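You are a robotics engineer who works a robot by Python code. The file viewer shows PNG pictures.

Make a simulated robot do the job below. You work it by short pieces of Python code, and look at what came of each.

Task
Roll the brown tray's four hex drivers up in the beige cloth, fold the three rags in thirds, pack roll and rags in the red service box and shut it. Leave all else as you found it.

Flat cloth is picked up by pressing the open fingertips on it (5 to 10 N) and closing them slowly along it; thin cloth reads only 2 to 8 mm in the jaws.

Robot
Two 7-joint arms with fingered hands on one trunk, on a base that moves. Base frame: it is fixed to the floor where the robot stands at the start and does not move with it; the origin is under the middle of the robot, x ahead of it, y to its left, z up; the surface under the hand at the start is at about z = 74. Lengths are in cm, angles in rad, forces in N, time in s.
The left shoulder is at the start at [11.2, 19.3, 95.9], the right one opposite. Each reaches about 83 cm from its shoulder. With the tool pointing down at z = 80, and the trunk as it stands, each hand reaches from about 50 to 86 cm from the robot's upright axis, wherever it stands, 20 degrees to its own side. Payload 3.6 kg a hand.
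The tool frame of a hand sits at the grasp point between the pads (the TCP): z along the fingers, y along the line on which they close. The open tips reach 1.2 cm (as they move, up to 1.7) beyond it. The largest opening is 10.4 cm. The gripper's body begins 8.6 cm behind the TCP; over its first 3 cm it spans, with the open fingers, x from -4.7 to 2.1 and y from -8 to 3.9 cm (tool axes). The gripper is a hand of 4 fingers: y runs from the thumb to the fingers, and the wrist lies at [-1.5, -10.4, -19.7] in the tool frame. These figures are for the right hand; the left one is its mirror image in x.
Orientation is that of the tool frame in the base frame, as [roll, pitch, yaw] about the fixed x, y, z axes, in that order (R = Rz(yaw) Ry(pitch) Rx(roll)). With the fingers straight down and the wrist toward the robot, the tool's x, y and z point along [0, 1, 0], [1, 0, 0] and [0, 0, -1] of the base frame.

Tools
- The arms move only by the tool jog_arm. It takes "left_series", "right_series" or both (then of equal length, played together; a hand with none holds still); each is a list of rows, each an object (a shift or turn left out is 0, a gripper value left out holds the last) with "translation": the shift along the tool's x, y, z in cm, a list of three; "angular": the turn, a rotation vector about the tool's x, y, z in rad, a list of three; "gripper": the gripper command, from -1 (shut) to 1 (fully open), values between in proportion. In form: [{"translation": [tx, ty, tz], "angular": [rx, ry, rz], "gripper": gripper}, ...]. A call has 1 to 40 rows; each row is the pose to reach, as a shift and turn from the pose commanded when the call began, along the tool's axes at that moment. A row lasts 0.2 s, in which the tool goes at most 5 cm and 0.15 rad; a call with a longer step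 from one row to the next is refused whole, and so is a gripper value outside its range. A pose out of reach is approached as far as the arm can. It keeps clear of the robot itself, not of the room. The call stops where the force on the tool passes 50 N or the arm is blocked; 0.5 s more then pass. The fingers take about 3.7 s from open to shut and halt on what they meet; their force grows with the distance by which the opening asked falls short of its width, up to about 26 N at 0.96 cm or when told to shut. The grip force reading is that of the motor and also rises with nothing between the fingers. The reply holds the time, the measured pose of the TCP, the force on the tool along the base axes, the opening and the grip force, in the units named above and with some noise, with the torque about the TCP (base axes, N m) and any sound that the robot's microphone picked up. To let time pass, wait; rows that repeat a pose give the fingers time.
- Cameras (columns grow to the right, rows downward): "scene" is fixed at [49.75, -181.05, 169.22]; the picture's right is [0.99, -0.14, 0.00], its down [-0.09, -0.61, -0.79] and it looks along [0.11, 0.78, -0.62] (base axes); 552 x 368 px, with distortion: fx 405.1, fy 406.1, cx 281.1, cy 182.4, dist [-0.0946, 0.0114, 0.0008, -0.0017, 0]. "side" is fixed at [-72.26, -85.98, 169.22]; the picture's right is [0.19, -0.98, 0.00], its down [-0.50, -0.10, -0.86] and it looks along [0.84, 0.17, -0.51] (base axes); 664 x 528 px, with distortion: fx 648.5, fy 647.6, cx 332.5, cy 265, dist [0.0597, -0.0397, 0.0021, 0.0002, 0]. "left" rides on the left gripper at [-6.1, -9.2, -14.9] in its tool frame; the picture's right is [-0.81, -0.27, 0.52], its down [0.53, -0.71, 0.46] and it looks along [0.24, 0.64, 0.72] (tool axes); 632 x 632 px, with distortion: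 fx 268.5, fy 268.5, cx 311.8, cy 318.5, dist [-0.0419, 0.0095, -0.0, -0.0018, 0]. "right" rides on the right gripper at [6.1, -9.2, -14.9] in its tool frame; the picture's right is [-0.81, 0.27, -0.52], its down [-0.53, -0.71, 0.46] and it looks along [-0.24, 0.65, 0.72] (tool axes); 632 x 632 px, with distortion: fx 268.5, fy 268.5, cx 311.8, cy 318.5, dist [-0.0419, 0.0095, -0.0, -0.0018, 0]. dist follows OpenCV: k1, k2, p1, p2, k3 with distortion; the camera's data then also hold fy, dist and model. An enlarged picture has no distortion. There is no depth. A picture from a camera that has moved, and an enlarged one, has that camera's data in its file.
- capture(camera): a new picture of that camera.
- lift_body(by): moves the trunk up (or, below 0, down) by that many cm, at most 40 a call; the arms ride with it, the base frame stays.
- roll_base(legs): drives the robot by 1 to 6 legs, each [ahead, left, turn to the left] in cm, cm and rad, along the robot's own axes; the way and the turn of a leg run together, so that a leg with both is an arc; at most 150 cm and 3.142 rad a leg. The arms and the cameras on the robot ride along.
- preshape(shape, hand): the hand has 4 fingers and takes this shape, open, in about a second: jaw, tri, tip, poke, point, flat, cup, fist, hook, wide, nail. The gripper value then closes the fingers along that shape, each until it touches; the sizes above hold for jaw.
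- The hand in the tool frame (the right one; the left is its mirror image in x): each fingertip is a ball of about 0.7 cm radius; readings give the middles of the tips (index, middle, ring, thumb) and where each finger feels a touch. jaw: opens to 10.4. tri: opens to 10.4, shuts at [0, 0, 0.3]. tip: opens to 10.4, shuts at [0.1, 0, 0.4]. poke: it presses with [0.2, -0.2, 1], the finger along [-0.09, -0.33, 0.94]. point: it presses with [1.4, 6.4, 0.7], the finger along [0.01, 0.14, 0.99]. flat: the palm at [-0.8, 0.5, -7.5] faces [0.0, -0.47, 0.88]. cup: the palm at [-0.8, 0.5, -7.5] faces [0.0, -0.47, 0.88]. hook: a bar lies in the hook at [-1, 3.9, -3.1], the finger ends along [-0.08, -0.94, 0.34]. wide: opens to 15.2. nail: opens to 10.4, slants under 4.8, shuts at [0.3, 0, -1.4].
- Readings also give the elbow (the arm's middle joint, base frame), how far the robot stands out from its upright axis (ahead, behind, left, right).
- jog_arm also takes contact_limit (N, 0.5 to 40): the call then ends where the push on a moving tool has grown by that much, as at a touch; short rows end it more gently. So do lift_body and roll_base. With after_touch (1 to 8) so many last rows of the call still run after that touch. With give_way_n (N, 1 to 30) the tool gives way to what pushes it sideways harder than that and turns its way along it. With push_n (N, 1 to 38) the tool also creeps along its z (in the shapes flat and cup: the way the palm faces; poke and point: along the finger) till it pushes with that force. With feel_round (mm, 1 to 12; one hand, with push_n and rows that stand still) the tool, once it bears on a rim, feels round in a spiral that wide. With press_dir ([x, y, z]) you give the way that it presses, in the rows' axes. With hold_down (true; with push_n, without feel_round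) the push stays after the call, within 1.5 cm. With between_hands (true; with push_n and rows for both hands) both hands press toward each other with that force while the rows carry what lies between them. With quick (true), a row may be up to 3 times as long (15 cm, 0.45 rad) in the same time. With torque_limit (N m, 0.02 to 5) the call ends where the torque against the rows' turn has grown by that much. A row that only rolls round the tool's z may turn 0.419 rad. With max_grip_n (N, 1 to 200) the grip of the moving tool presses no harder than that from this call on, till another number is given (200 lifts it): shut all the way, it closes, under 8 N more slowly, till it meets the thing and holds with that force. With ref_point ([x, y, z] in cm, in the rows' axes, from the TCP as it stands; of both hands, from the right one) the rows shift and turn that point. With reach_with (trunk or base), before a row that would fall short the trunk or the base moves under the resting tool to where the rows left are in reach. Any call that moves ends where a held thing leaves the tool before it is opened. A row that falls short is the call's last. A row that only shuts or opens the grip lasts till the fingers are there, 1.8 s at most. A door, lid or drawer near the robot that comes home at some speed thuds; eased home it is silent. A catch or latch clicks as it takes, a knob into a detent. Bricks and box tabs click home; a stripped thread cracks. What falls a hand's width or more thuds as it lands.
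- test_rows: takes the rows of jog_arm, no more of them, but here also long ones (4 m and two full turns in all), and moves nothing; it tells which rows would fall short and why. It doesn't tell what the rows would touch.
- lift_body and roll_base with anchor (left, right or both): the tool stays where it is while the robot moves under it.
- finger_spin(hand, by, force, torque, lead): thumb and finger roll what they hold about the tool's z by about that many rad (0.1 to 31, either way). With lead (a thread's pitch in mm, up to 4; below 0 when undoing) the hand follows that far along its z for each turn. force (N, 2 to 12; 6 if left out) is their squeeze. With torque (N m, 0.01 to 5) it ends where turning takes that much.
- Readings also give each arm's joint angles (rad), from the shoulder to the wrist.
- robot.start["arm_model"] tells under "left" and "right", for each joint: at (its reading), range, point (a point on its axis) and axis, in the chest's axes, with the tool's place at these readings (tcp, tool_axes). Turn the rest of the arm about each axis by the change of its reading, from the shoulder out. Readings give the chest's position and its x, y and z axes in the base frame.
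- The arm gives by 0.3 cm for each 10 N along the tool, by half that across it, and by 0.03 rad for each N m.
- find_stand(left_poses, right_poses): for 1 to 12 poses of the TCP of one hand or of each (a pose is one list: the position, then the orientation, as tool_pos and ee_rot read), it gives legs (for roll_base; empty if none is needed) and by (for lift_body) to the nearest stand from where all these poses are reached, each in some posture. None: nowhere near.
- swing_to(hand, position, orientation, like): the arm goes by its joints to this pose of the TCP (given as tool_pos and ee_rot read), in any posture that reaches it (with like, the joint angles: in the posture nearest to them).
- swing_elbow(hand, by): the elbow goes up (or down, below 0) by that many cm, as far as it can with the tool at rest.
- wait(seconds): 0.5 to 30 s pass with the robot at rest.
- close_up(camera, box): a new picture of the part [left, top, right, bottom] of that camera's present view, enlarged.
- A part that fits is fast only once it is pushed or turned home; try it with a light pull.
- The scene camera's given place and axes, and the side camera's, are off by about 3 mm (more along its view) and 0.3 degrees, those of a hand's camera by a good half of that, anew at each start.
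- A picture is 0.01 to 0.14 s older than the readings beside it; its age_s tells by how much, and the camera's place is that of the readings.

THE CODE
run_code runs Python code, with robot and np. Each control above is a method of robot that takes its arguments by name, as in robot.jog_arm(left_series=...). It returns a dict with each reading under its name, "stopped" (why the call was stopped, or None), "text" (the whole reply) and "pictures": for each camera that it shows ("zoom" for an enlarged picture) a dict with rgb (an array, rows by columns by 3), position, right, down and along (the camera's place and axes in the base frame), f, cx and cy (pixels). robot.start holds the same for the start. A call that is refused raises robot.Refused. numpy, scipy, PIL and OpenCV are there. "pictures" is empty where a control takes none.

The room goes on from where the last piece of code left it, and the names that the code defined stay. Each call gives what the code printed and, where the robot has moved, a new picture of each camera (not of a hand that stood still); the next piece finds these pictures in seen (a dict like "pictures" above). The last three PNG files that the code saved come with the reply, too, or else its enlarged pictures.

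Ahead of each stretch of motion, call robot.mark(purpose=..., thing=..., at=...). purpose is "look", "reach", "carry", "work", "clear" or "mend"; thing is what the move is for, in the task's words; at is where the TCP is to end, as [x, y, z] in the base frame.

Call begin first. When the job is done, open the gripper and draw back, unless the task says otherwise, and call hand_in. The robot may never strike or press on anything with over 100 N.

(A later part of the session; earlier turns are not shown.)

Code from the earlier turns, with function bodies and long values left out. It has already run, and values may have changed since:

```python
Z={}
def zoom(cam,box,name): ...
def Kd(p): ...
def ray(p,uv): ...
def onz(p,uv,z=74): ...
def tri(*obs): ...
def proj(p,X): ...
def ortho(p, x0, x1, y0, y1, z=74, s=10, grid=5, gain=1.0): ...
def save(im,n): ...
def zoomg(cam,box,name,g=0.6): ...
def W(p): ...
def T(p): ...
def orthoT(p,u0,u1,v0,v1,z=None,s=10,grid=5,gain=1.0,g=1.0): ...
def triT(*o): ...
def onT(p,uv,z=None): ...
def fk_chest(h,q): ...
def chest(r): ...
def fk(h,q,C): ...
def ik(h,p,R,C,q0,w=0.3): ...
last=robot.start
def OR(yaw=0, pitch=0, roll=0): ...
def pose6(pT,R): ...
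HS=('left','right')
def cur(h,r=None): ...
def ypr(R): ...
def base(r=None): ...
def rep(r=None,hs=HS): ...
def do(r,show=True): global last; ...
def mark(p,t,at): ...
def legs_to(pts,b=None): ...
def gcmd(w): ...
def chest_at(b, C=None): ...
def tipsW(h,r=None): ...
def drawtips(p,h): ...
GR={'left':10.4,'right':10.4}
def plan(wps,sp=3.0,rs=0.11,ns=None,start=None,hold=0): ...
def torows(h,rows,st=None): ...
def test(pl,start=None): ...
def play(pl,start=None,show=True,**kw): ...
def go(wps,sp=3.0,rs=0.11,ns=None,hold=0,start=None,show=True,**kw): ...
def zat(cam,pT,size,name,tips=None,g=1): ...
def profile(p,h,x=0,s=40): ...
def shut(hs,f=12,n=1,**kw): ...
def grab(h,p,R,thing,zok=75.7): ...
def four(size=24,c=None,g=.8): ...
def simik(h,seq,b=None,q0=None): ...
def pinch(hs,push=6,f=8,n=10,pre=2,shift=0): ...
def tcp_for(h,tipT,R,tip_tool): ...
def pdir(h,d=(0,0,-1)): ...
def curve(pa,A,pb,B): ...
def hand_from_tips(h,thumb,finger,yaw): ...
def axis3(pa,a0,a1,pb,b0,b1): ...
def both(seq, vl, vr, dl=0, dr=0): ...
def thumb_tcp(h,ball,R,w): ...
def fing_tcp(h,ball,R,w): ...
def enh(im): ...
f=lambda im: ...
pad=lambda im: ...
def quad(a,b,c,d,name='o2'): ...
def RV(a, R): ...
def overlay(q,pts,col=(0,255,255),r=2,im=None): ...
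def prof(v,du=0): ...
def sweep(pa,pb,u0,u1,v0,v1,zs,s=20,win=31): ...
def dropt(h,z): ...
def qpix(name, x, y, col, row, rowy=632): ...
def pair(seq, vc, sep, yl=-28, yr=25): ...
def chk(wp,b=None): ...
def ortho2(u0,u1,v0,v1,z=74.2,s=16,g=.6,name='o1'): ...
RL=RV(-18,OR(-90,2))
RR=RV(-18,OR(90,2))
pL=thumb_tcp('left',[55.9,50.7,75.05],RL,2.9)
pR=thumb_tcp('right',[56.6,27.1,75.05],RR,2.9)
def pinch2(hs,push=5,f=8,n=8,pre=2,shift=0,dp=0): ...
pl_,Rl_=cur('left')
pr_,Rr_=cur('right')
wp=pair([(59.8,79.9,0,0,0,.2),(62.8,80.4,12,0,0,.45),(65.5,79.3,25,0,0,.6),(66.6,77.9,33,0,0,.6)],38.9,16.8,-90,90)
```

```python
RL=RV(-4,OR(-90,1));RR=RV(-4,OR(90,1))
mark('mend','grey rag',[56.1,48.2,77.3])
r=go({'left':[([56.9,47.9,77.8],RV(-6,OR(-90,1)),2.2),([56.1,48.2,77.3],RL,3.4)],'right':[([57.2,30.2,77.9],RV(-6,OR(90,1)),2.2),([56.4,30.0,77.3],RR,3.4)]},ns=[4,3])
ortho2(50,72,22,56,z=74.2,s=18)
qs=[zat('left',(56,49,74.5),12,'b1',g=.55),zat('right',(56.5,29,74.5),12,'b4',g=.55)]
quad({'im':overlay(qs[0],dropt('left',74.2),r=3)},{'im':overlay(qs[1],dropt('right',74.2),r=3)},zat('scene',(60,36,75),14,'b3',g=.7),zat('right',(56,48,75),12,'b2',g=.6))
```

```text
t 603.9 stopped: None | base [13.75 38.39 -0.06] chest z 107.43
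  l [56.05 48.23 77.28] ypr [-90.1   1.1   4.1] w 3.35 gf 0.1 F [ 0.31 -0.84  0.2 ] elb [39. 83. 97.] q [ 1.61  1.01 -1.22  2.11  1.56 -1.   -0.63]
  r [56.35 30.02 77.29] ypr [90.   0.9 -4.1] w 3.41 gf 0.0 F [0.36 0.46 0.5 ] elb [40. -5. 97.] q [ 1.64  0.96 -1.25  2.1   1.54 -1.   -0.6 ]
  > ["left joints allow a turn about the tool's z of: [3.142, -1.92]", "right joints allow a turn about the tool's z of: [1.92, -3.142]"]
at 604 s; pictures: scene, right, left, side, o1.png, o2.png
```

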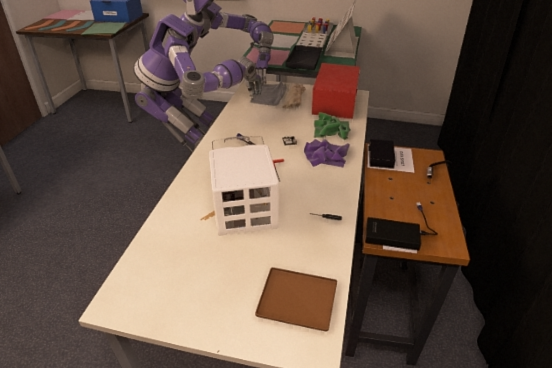

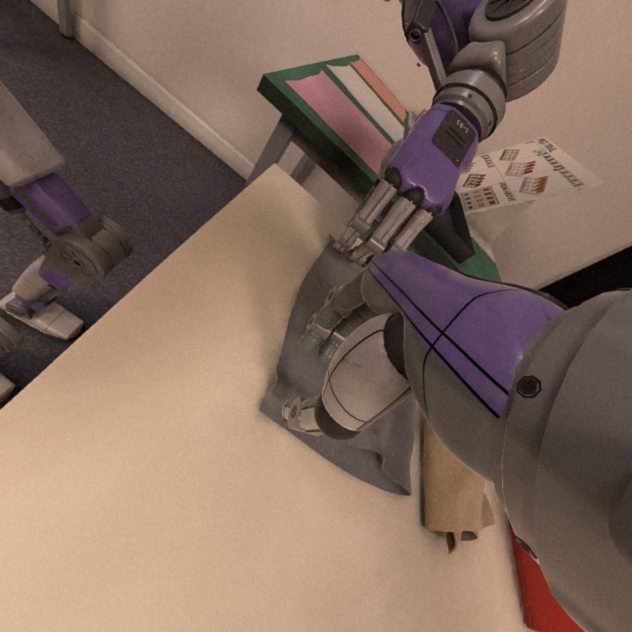

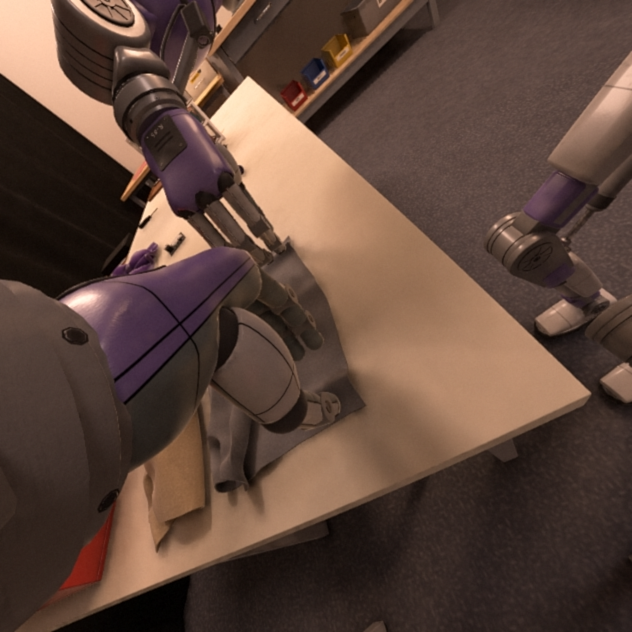

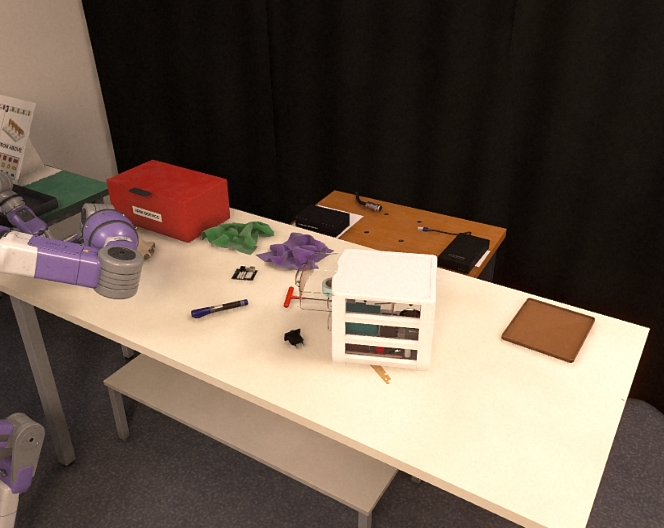

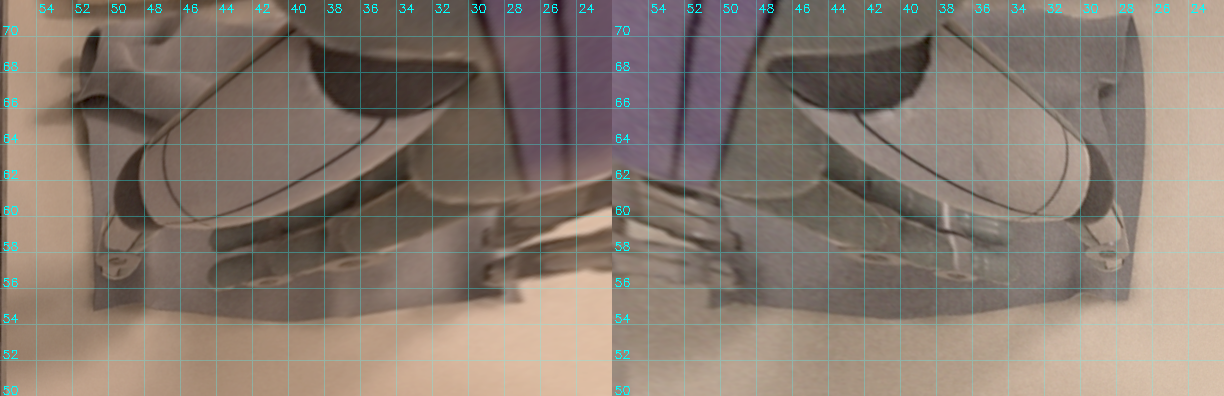

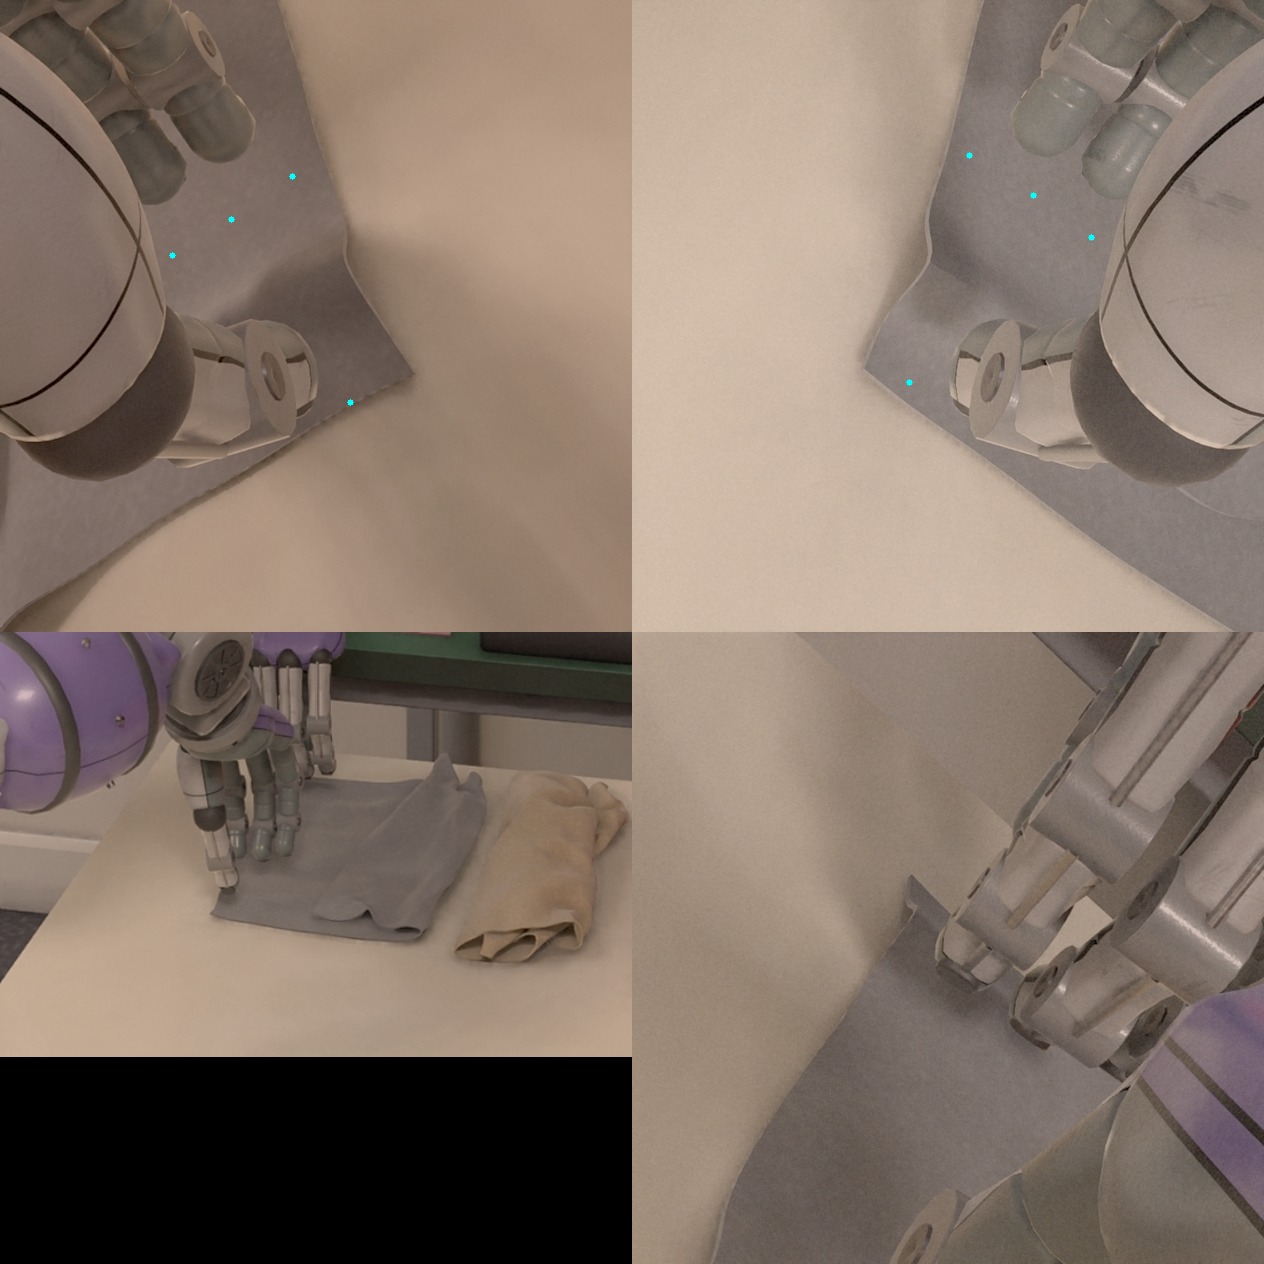

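```python
RL=RV(-2,OR(-90,1));RR=RV(-2,OR(90,1))
mark('mend','grey rag',[56.2,46.3,75.2])
r=go({'left':[([56.2,47.55,75.45],RL,3.4)],'right':[([56.65,30.45,75.45],RR,3.4)]},ns=[3],contact_limit=5)
r=pinch2(HS,shift=1.2)
pl_,Rl_=cur('left');pr_,Rr_=cur('right')
mark('work','grey rag',[57.8,pl_[1],78.2])
r=go({'left':[(pl_+[0,0,.5],Rl_,0),([57.8,pl_[1]+.1,78.2],RV(2,OR(-90,1)),0)],'right':[(pr_+[0,0,.5],Rr_,0),([58.2,pr_[1]-.1,78.1],RV(2,OR(90,1)),0)]},ns=[2,3],max_grip_n=12)
quad(zat('left',(58,47,77),14,'b1',g=.55),zat('right',(58,31,77),14,'b4',g=.55),zat('scene',(61,34,76),16,'b3',g=.7),zat('side',(58,40,76),26,'b2',g=.6))
```

```text
t 605.1 stopped: None | base [13.75 38.39 -0.06] chest z 107.43
  l [56.17 47.56 75.5 ] ypr [-90.    1.    1.9] w 3.36 gf 0.0 F [-0.17 -0.7   0.  ] elb [40. 82. 96.] q [ 1.58  0.96 -1.24  2.06  1.56 -1.   -0.65]
  r [56.62 30.49 75.5 ] ypr [90.   1.4 -2.1] w 3.46 gf 0.1 F [0.5  0.08 0.7 ] elb [41. -4. 96.] q [ 1.61  0.93 -1.26  2.04  1.55 -0.99 -0.63]
  > ["left joints allow a turn about the tool's z of: [2.967, -1.92]", "right joints allow a turn about the tool's z of: [1.92, -2.967]"]
t 607.8 stopped: None | base [13.75 38.39 -0.06] chest z 107.43
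  l [56.29 46.3  75.12] ypr [-90.    1.3   2.1] w 1.26 gf 8.2 F [-0.36 -0.46  6.6 ] elb [41. 81. 95.] q [ 1.58  0.93 -1.24  2.05  1.52 -0.99 -0.62]
  r [56.65 31.72 75.17] ypr [90.   1.5 -2.1] w 1.0 gf 8.0 F [1.06 0.6  5.  ] elb [41. -3. 95.] q [ 1.61  0.89 -1.27  2.03  1.52 -0.99 -0.61]
  > ["left joints allow a turn about the tool's z of: [2.967, -1.92]", "right joints allow a turn about the tool's z of: [1.92, -2.967]"]
t 609.3 stopped: stopped in row 5 (right hand): the held thing left the tool; the commanded pose is now the measured one | base [13.75 38.39 -0.06] chest z 107.43
  l [57.72 46.43 77.82] ypr [-90.    0.7  -2.3] w 0.64 gf 11.8 F [-0.01 -0.54 -0.2 ] elb [42. 80. 96.] q [ 1.65  0.88 -1.21  1.96  1.65 -1.11 -0.62]
  r [58.23 31.55 77.86] ypr [89.9  0.9  2.3] w 0.04 gf 0.0 F [ 0.22 -0.02  0.6 ] elb [43. -2. 96.] q [ 1.68  0.84 -1.23  1.94  1.65 -1.1  -0.62]
  > ["left joints allow a turn about the tool's z of: [2.793, -2.967]", "right joints allow a turn about the tool's z of: [2.967, -2.793]", 'stopped in row 5 (right hand): the held thing left the tool; the commanded pose is now the measured one']
at 609 s; pictures: scene, right, left, side, o2.png
```

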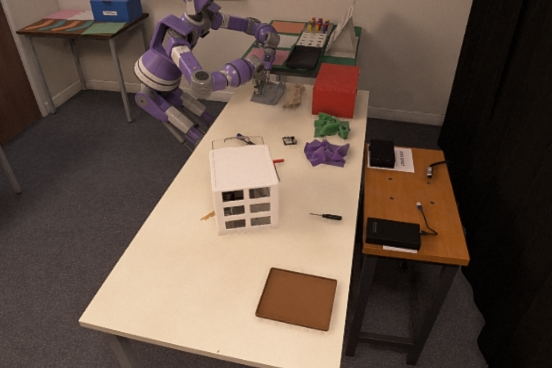

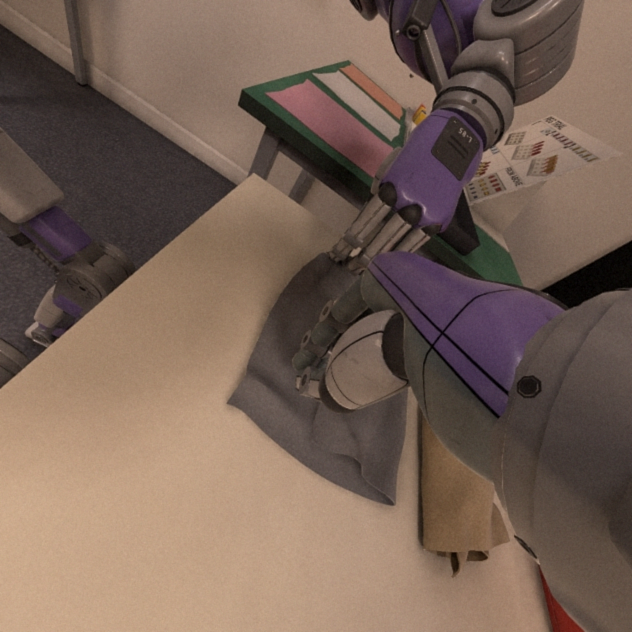

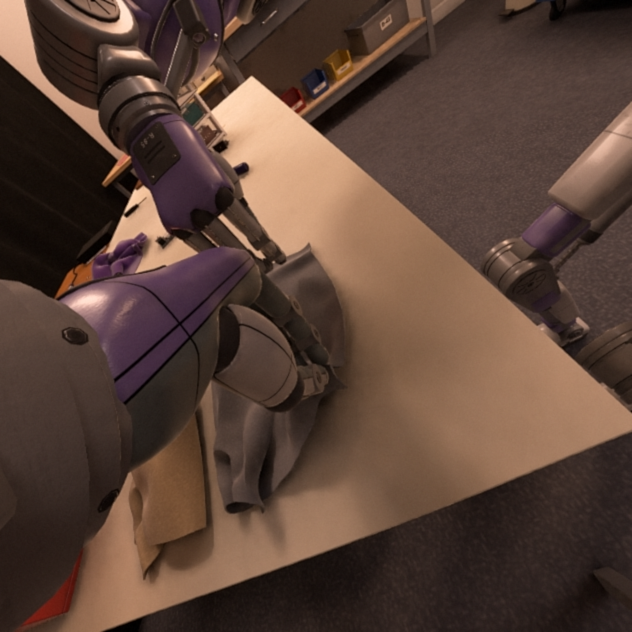

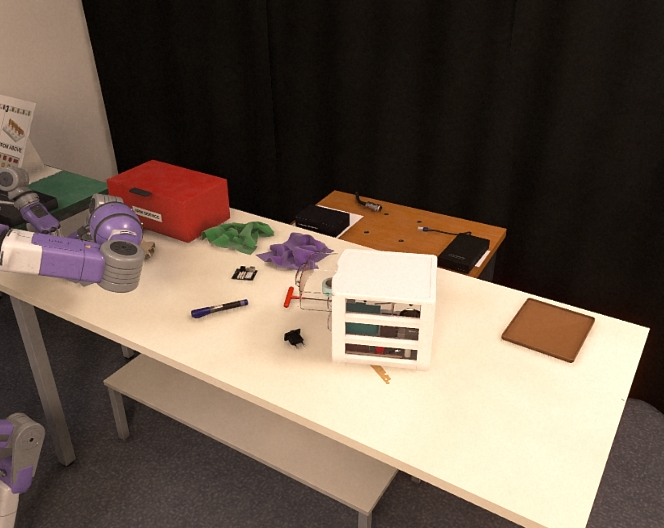

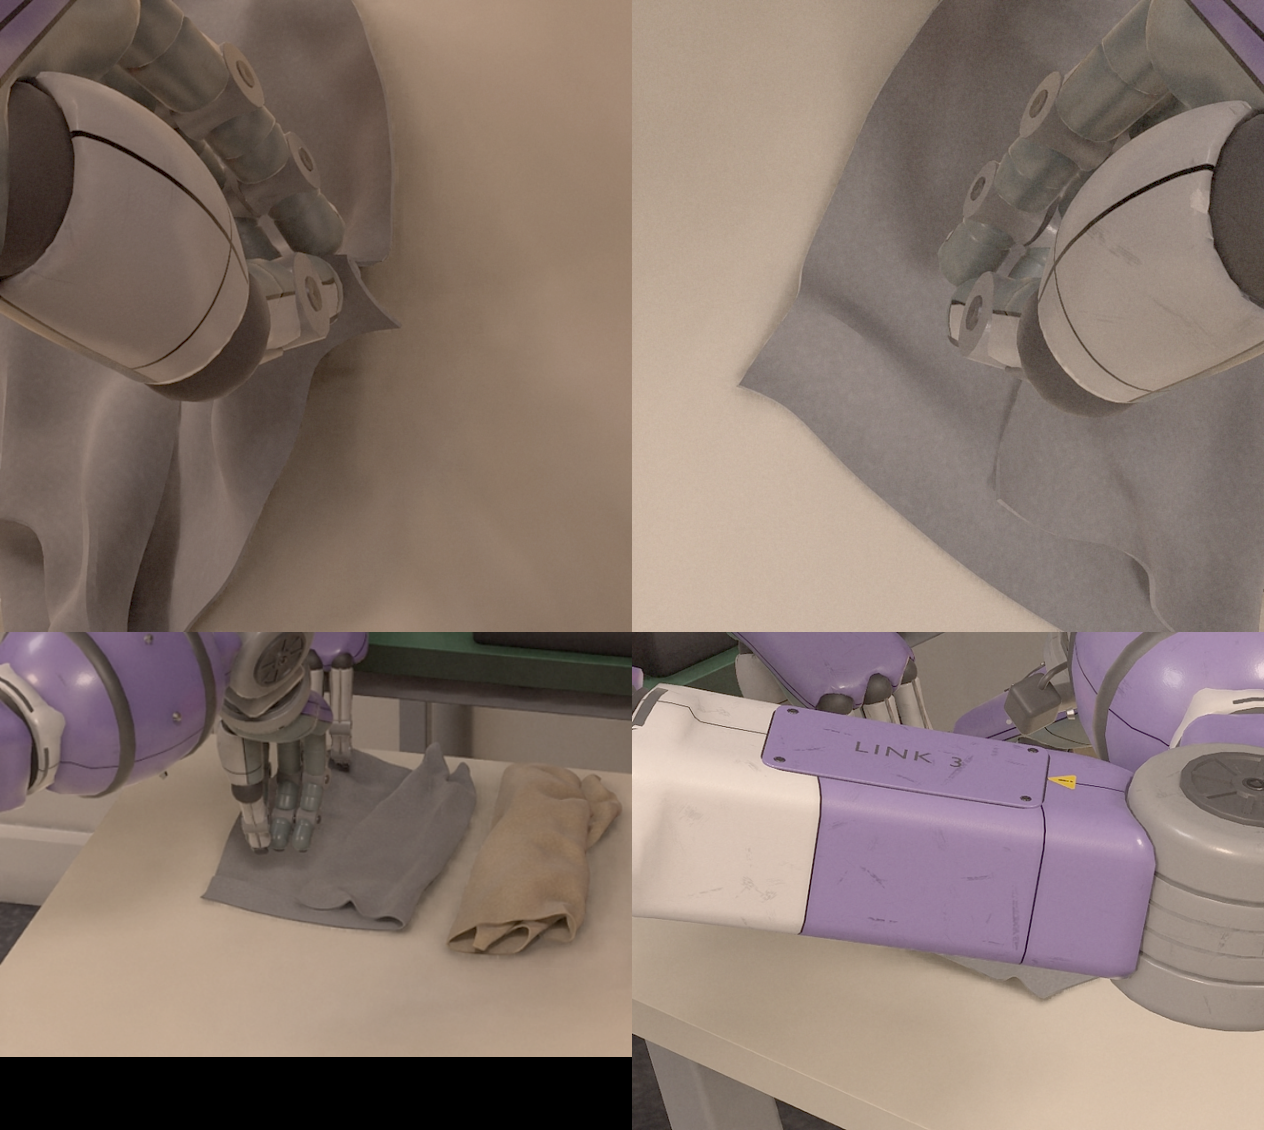

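```python
ortho2(50,72,22,56,z=74.2,s=18)
q=Z['b4']
for uv in[(738,385),(800,290),(790,410),(870,490),(830,200),(900,350)]: print(uv,onT(q,(uv[0]-632,uv[1]),74.2).round(1))
```

```text
(738, 385) [54.8 28.5 74.2]
(800, 290) [55.1 31.2 74.2]
(790, 410) [56.1 28.5 74.2]
(870, 490) [58.5 27.7 74.2]
(830, 200) [54.7 33.8 74.2]
(900, 350) [58.  31.  74.2]
at 609 s; pictures: o1.png
```

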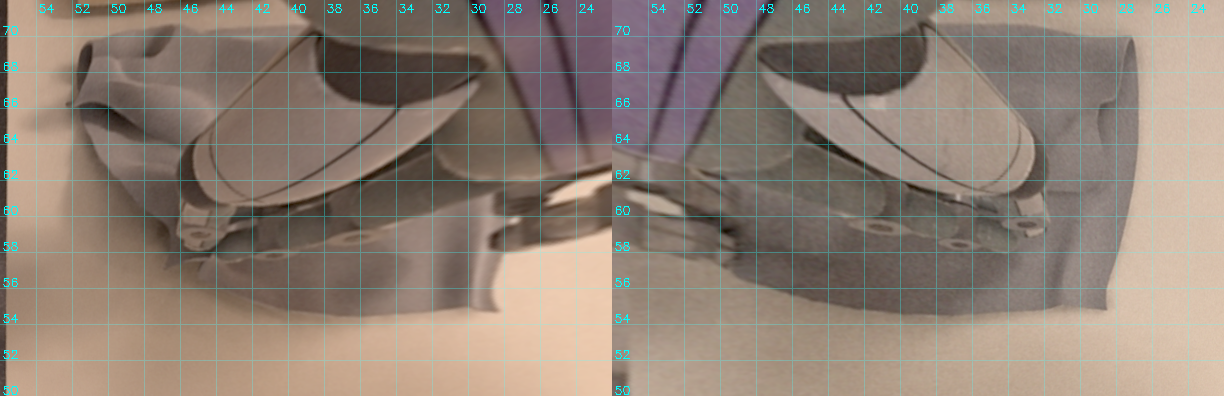

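```python
RR=OR(90,1.5)
pR=thumb_tcp('right',[56.6,29.05,75.1],RR,4.0);print(pR)
mark('mend','grey rag',pR)
r=go({'right':[(pR+[.3,0,1.6],RR,4.0),(pR,RR,4.0)]},ns=[7,3],contact_limit=5)
r=pinch2(['right'],push=7,n=10,shift=1.3)
pr_,Rr_=cur('right')
r=go({'right':[(pr_+[0,0,.5],Rr_,0),([58.0,pr_[1]-.1,77.8],RV(2,OR(90,1)),0)]},ns=[2,3],max_grip_n=12)
quad(zat('left',(58,40,77),22,'b1',g=.55),zat('right',(58,32,77),14,'b4',g=.55),zat('scene',(61,34,76),16,'b3',g=.7),zat('side',(58,40,76),26,'b2',g=.6))
```

```text
[56.6  31.77 75.5 ]
t 611.8 stopped: None | base [13.75 38.39 -0.06] chest z 107.43
  r [56.53 31.8  75.51] ypr [90.   1.4 -0.1] w 3.89 gf 0.0 F [0.32 0.01 0.8 ] elb [42. -3. 95.] q [ 1.61  0.88 -1.25  2.01  1.55 -1.02 -0.6 ]
  > ["right joints allow a turn about the tool's z of: [1.92, -2.967]"]
t 614.9 stopped: None | base [13.75 38.39 -0.06] chest z 107.43
  r [56.56 33.15 75.08] ypr [89.9  1.5 -0.2] w 1.39 gf 8.1 F [ 0.38 -1.03  7.4 ] elb [42. -2. 95.] q [ 1.6   0.84 -1.26  2.    1.52 -1.02 -0.57]
  > ["right joints allow a turn about the tool's z of: [1.92, -2.967]"]
t 616.4 stopped: None | base [13.75 38.39 -0.06] chest z 107.43
  r [57.99 33.06 77.53] ypr [89.9  1.   2.1] w 0.66 gf 11.9 F [0.  0.  0.3] elb [44. -1. 96.] q [ 1.66  0.81 -1.23  1.94  1.61 -1.1  -0.58]
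  > ["right joints allow a turn about the tool's z of: [2.967, -2.793]"]
at 616 s; pictures: scene, right, side, o2.png
```

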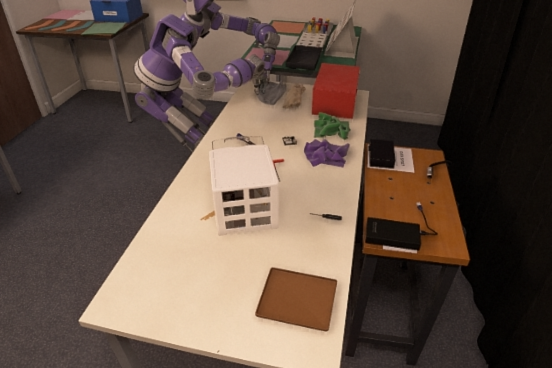

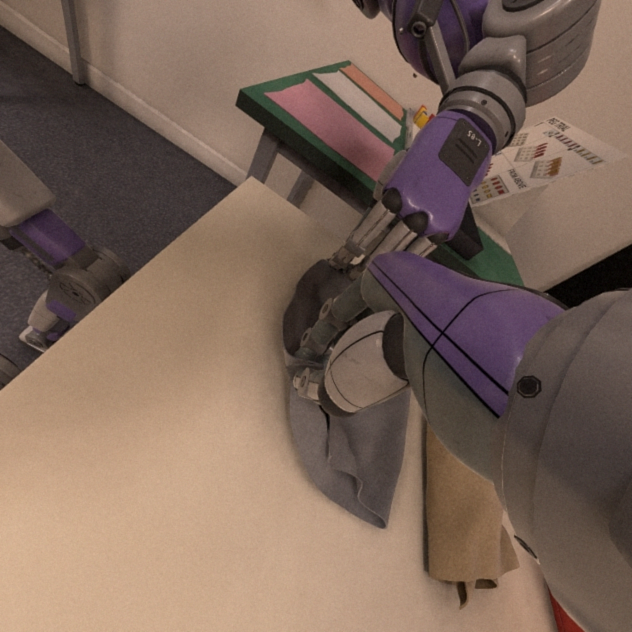

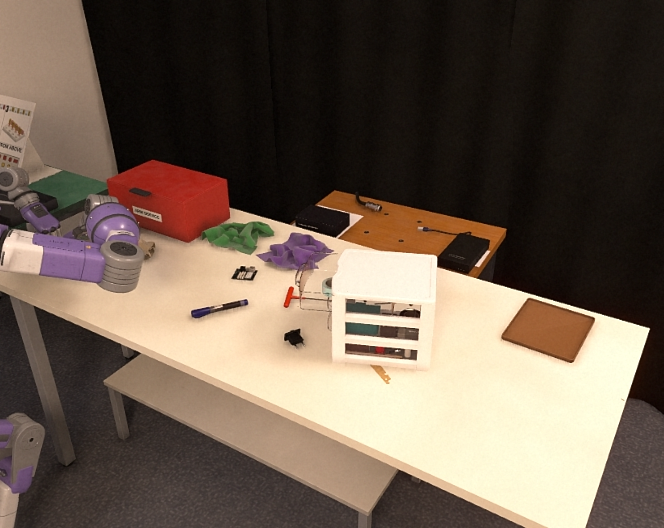

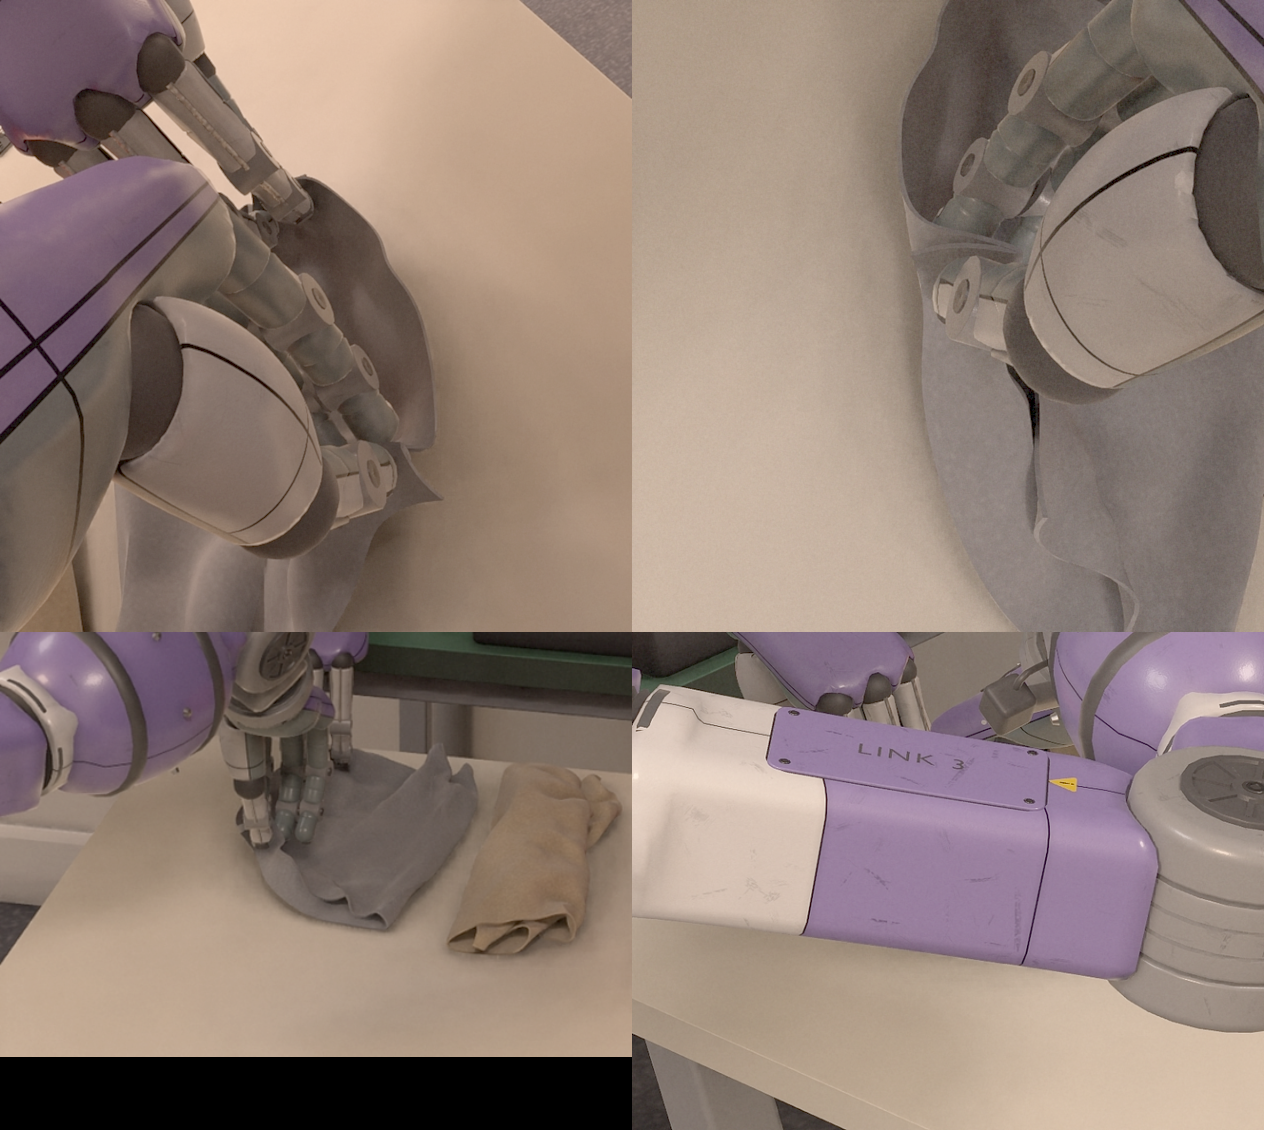

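```python
wp=pair([(59.9,79.6,6,0,0,.5),(62.8,80.1,15,0,0,.8),(65.3,79.2,26,0,0,.9),(66.4,77.9,33,0,0,.9)],39.7,13.4,-90,90)
mark('work','grey rag',wp['left'][-1][0])
r=go(wp,sp=1.3,rs=.09,max_grip_n=12)
quad(zat('left',(66,46,76),18,'b1',g=.55),zat('right',(66,32,76),18,'b4',g=.55),zat('scene',(66,34,76),14,'b3',g=.7),zat('side',(64,36,76),22,'b2',g=.6))
ortho2(54,76,22,56,z=74.6,s=18)
```

```text
t 619.0 stopped: None | base [13.75 38.39 -0.06] chest z 107.43
  l [66.37 47.26 77.91] ypr [-90.    0.1 -33.1] w 0.62 gf 11.8 F [-0.55 -0.52  0.4 ] elb [51. 67. 96.] q [ 1.81  0.39 -1.2   0.85  1.99 -1.68 -0.93]
  r [66.44 32.02 77.82] ypr [90.1 -0.3 33. ] w 0.58 gf 12.0 F [-0.51 -0.93  0.3 ] elb [51. 12. 96.] q [ 1.81  0.33 -1.21  0.83  1.98 -1.67 -0.91]
  > ["left joints allow a turn about the tool's z of: [0.175, -3.142]", "right joints allow a turn about the tool's z of: [3.142, -0.175]"]
at 619 s; pictures: scene, right, left, side, o2.png, o1.png
```

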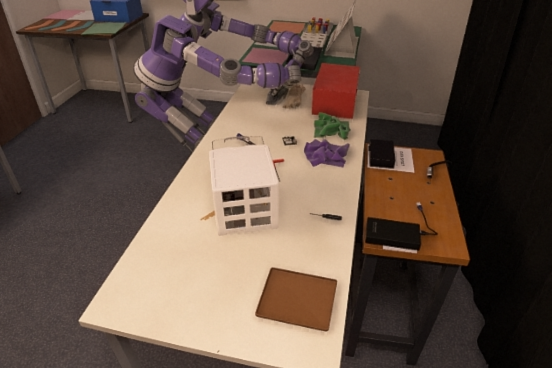

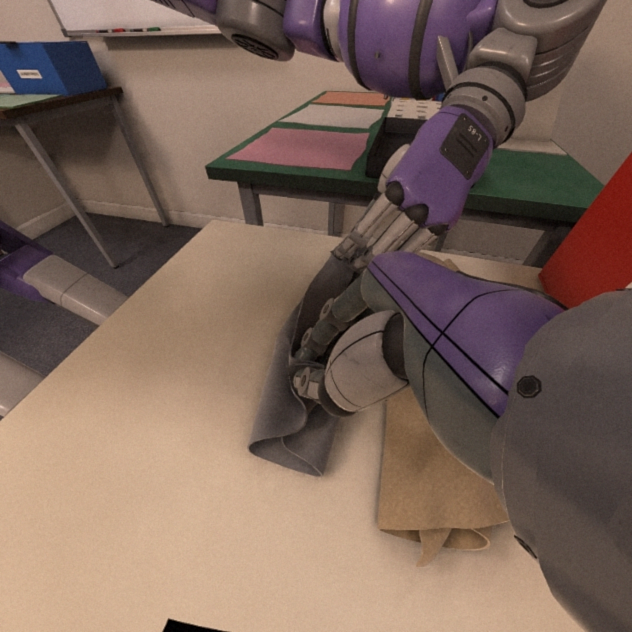

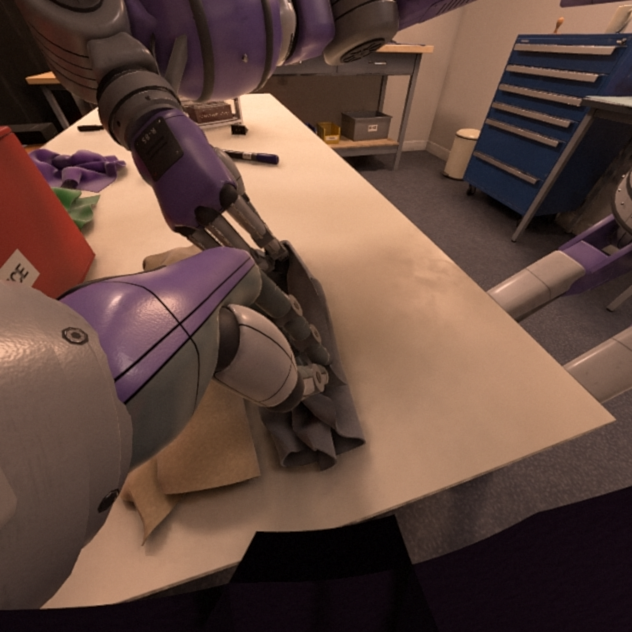

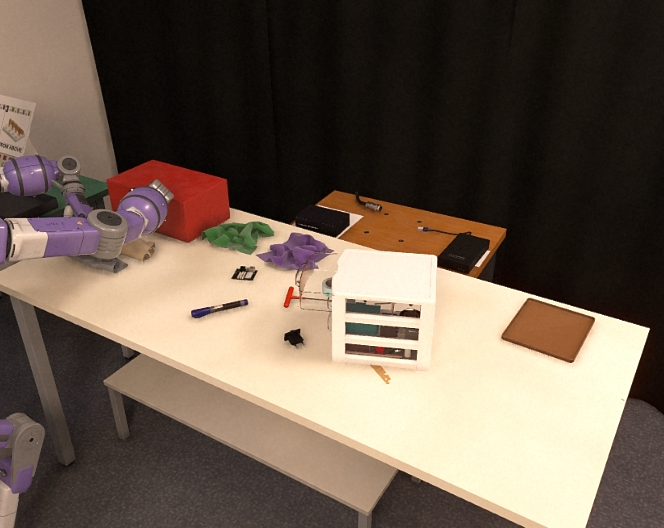

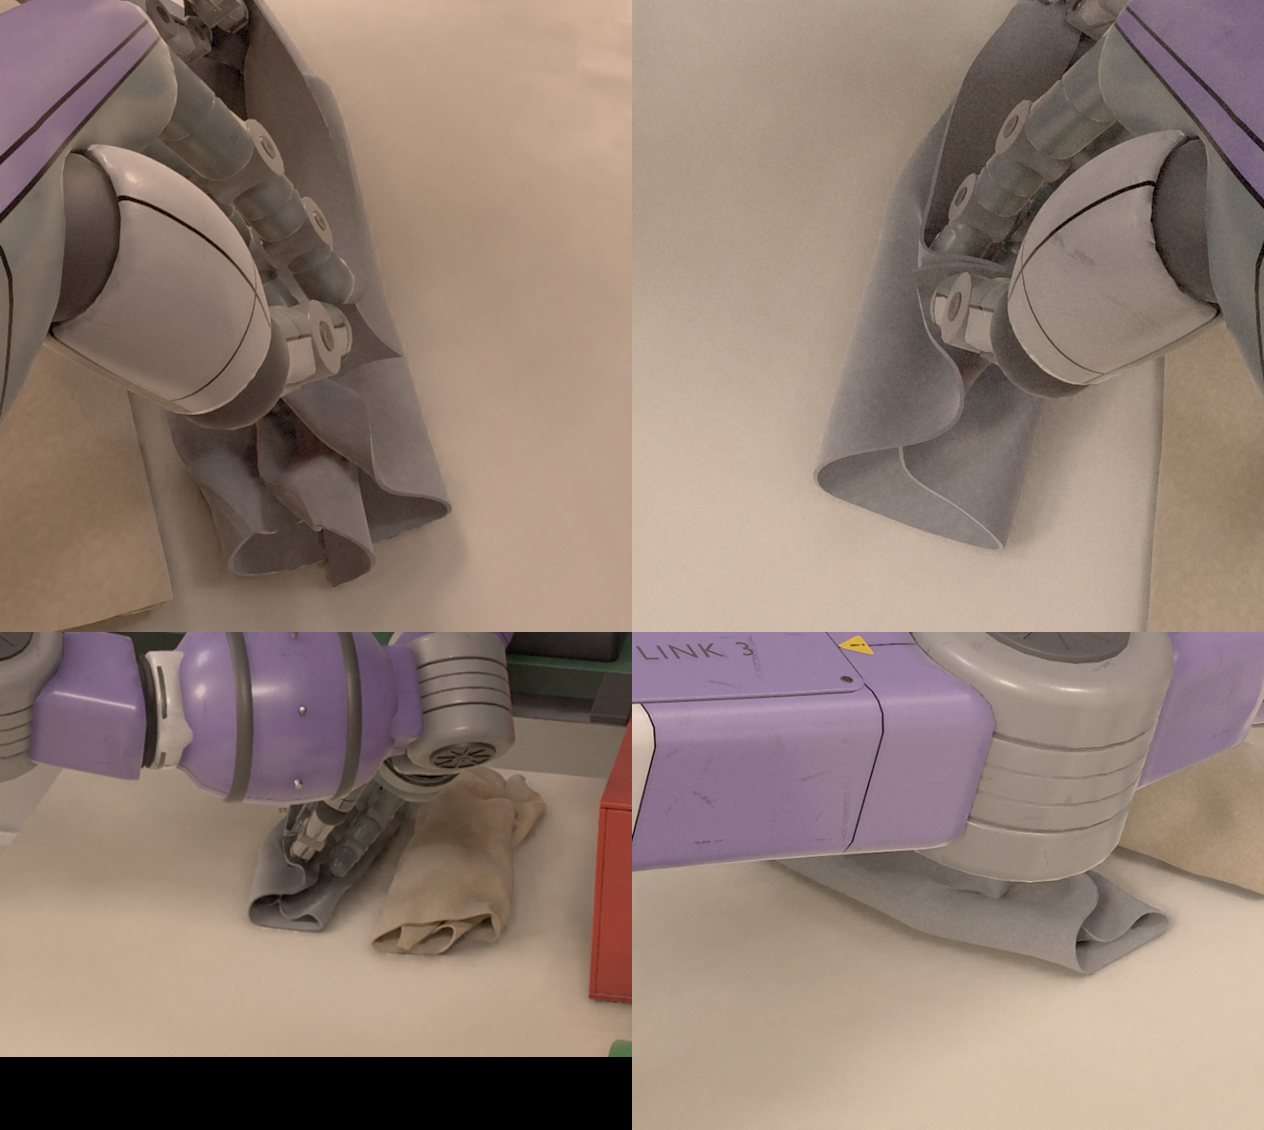

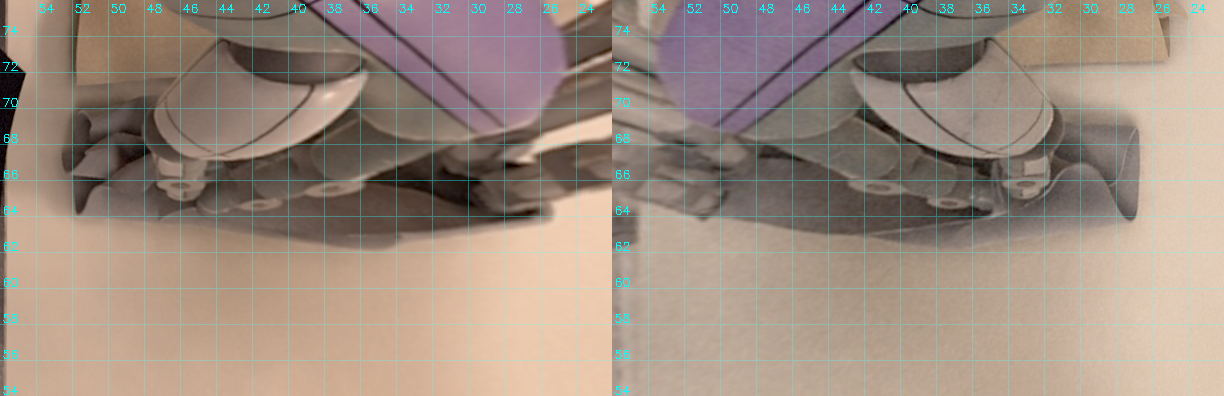

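```python
wp=pair([(66.7,77.9,35,0,0,0),(67.6,78.1,34,2.2,0,1.3),(68.6,78.5,26,3.8,0,2.4),(68.4,81.0,12,3.8,0,2.8)],39.65,15.2,-90,90)
mark('clear','grey rag',wp['left'][-1][0])
r=go(wp,ns=[1,4,3,3])
quad(zat('left',(66,44,75),22,'b1',g=.55),zat('right',(66,34,75),22,'b4',g=.55),zat('scene',(66,36,75),14,'b3',g=.7),zat('side',(64,36,76),22,'b2',g=.6))
ortho2(54,76,22,56,z=74.6,s=18)
```

```text
t 621.7 stopped: None | base [13.75 38.39 -0.06] chest z 107.49
  l [68.39 50.14 80.98] ypr [-90.1  -0.1 -11.8] w 3.52 gf 0.1 F [-0.22  0.02 -0.2 ] elb [48. 74. 98.] q [ 1.83  0.64 -1.18  1.28  1.89 -1.45 -0.93]
  r [68.41 29.23 81.05] ypr [90.3  0.2 11.9] w 3.78 gf 0.1 F [-0.04 -0.76  0.4 ] elb [49.  4. 98.] q [ 1.84  0.58 -1.2   1.27  1.89 -1.43 -0.9 ]
  > ["left joints allow a turn about the tool's z of: [0.873, -4.014]", "right joints allow a turn about the tool's z of: [3.84, -0.873]"]
at 622 s; pictures: scene, right, left, side, o2.png, o1.png
```

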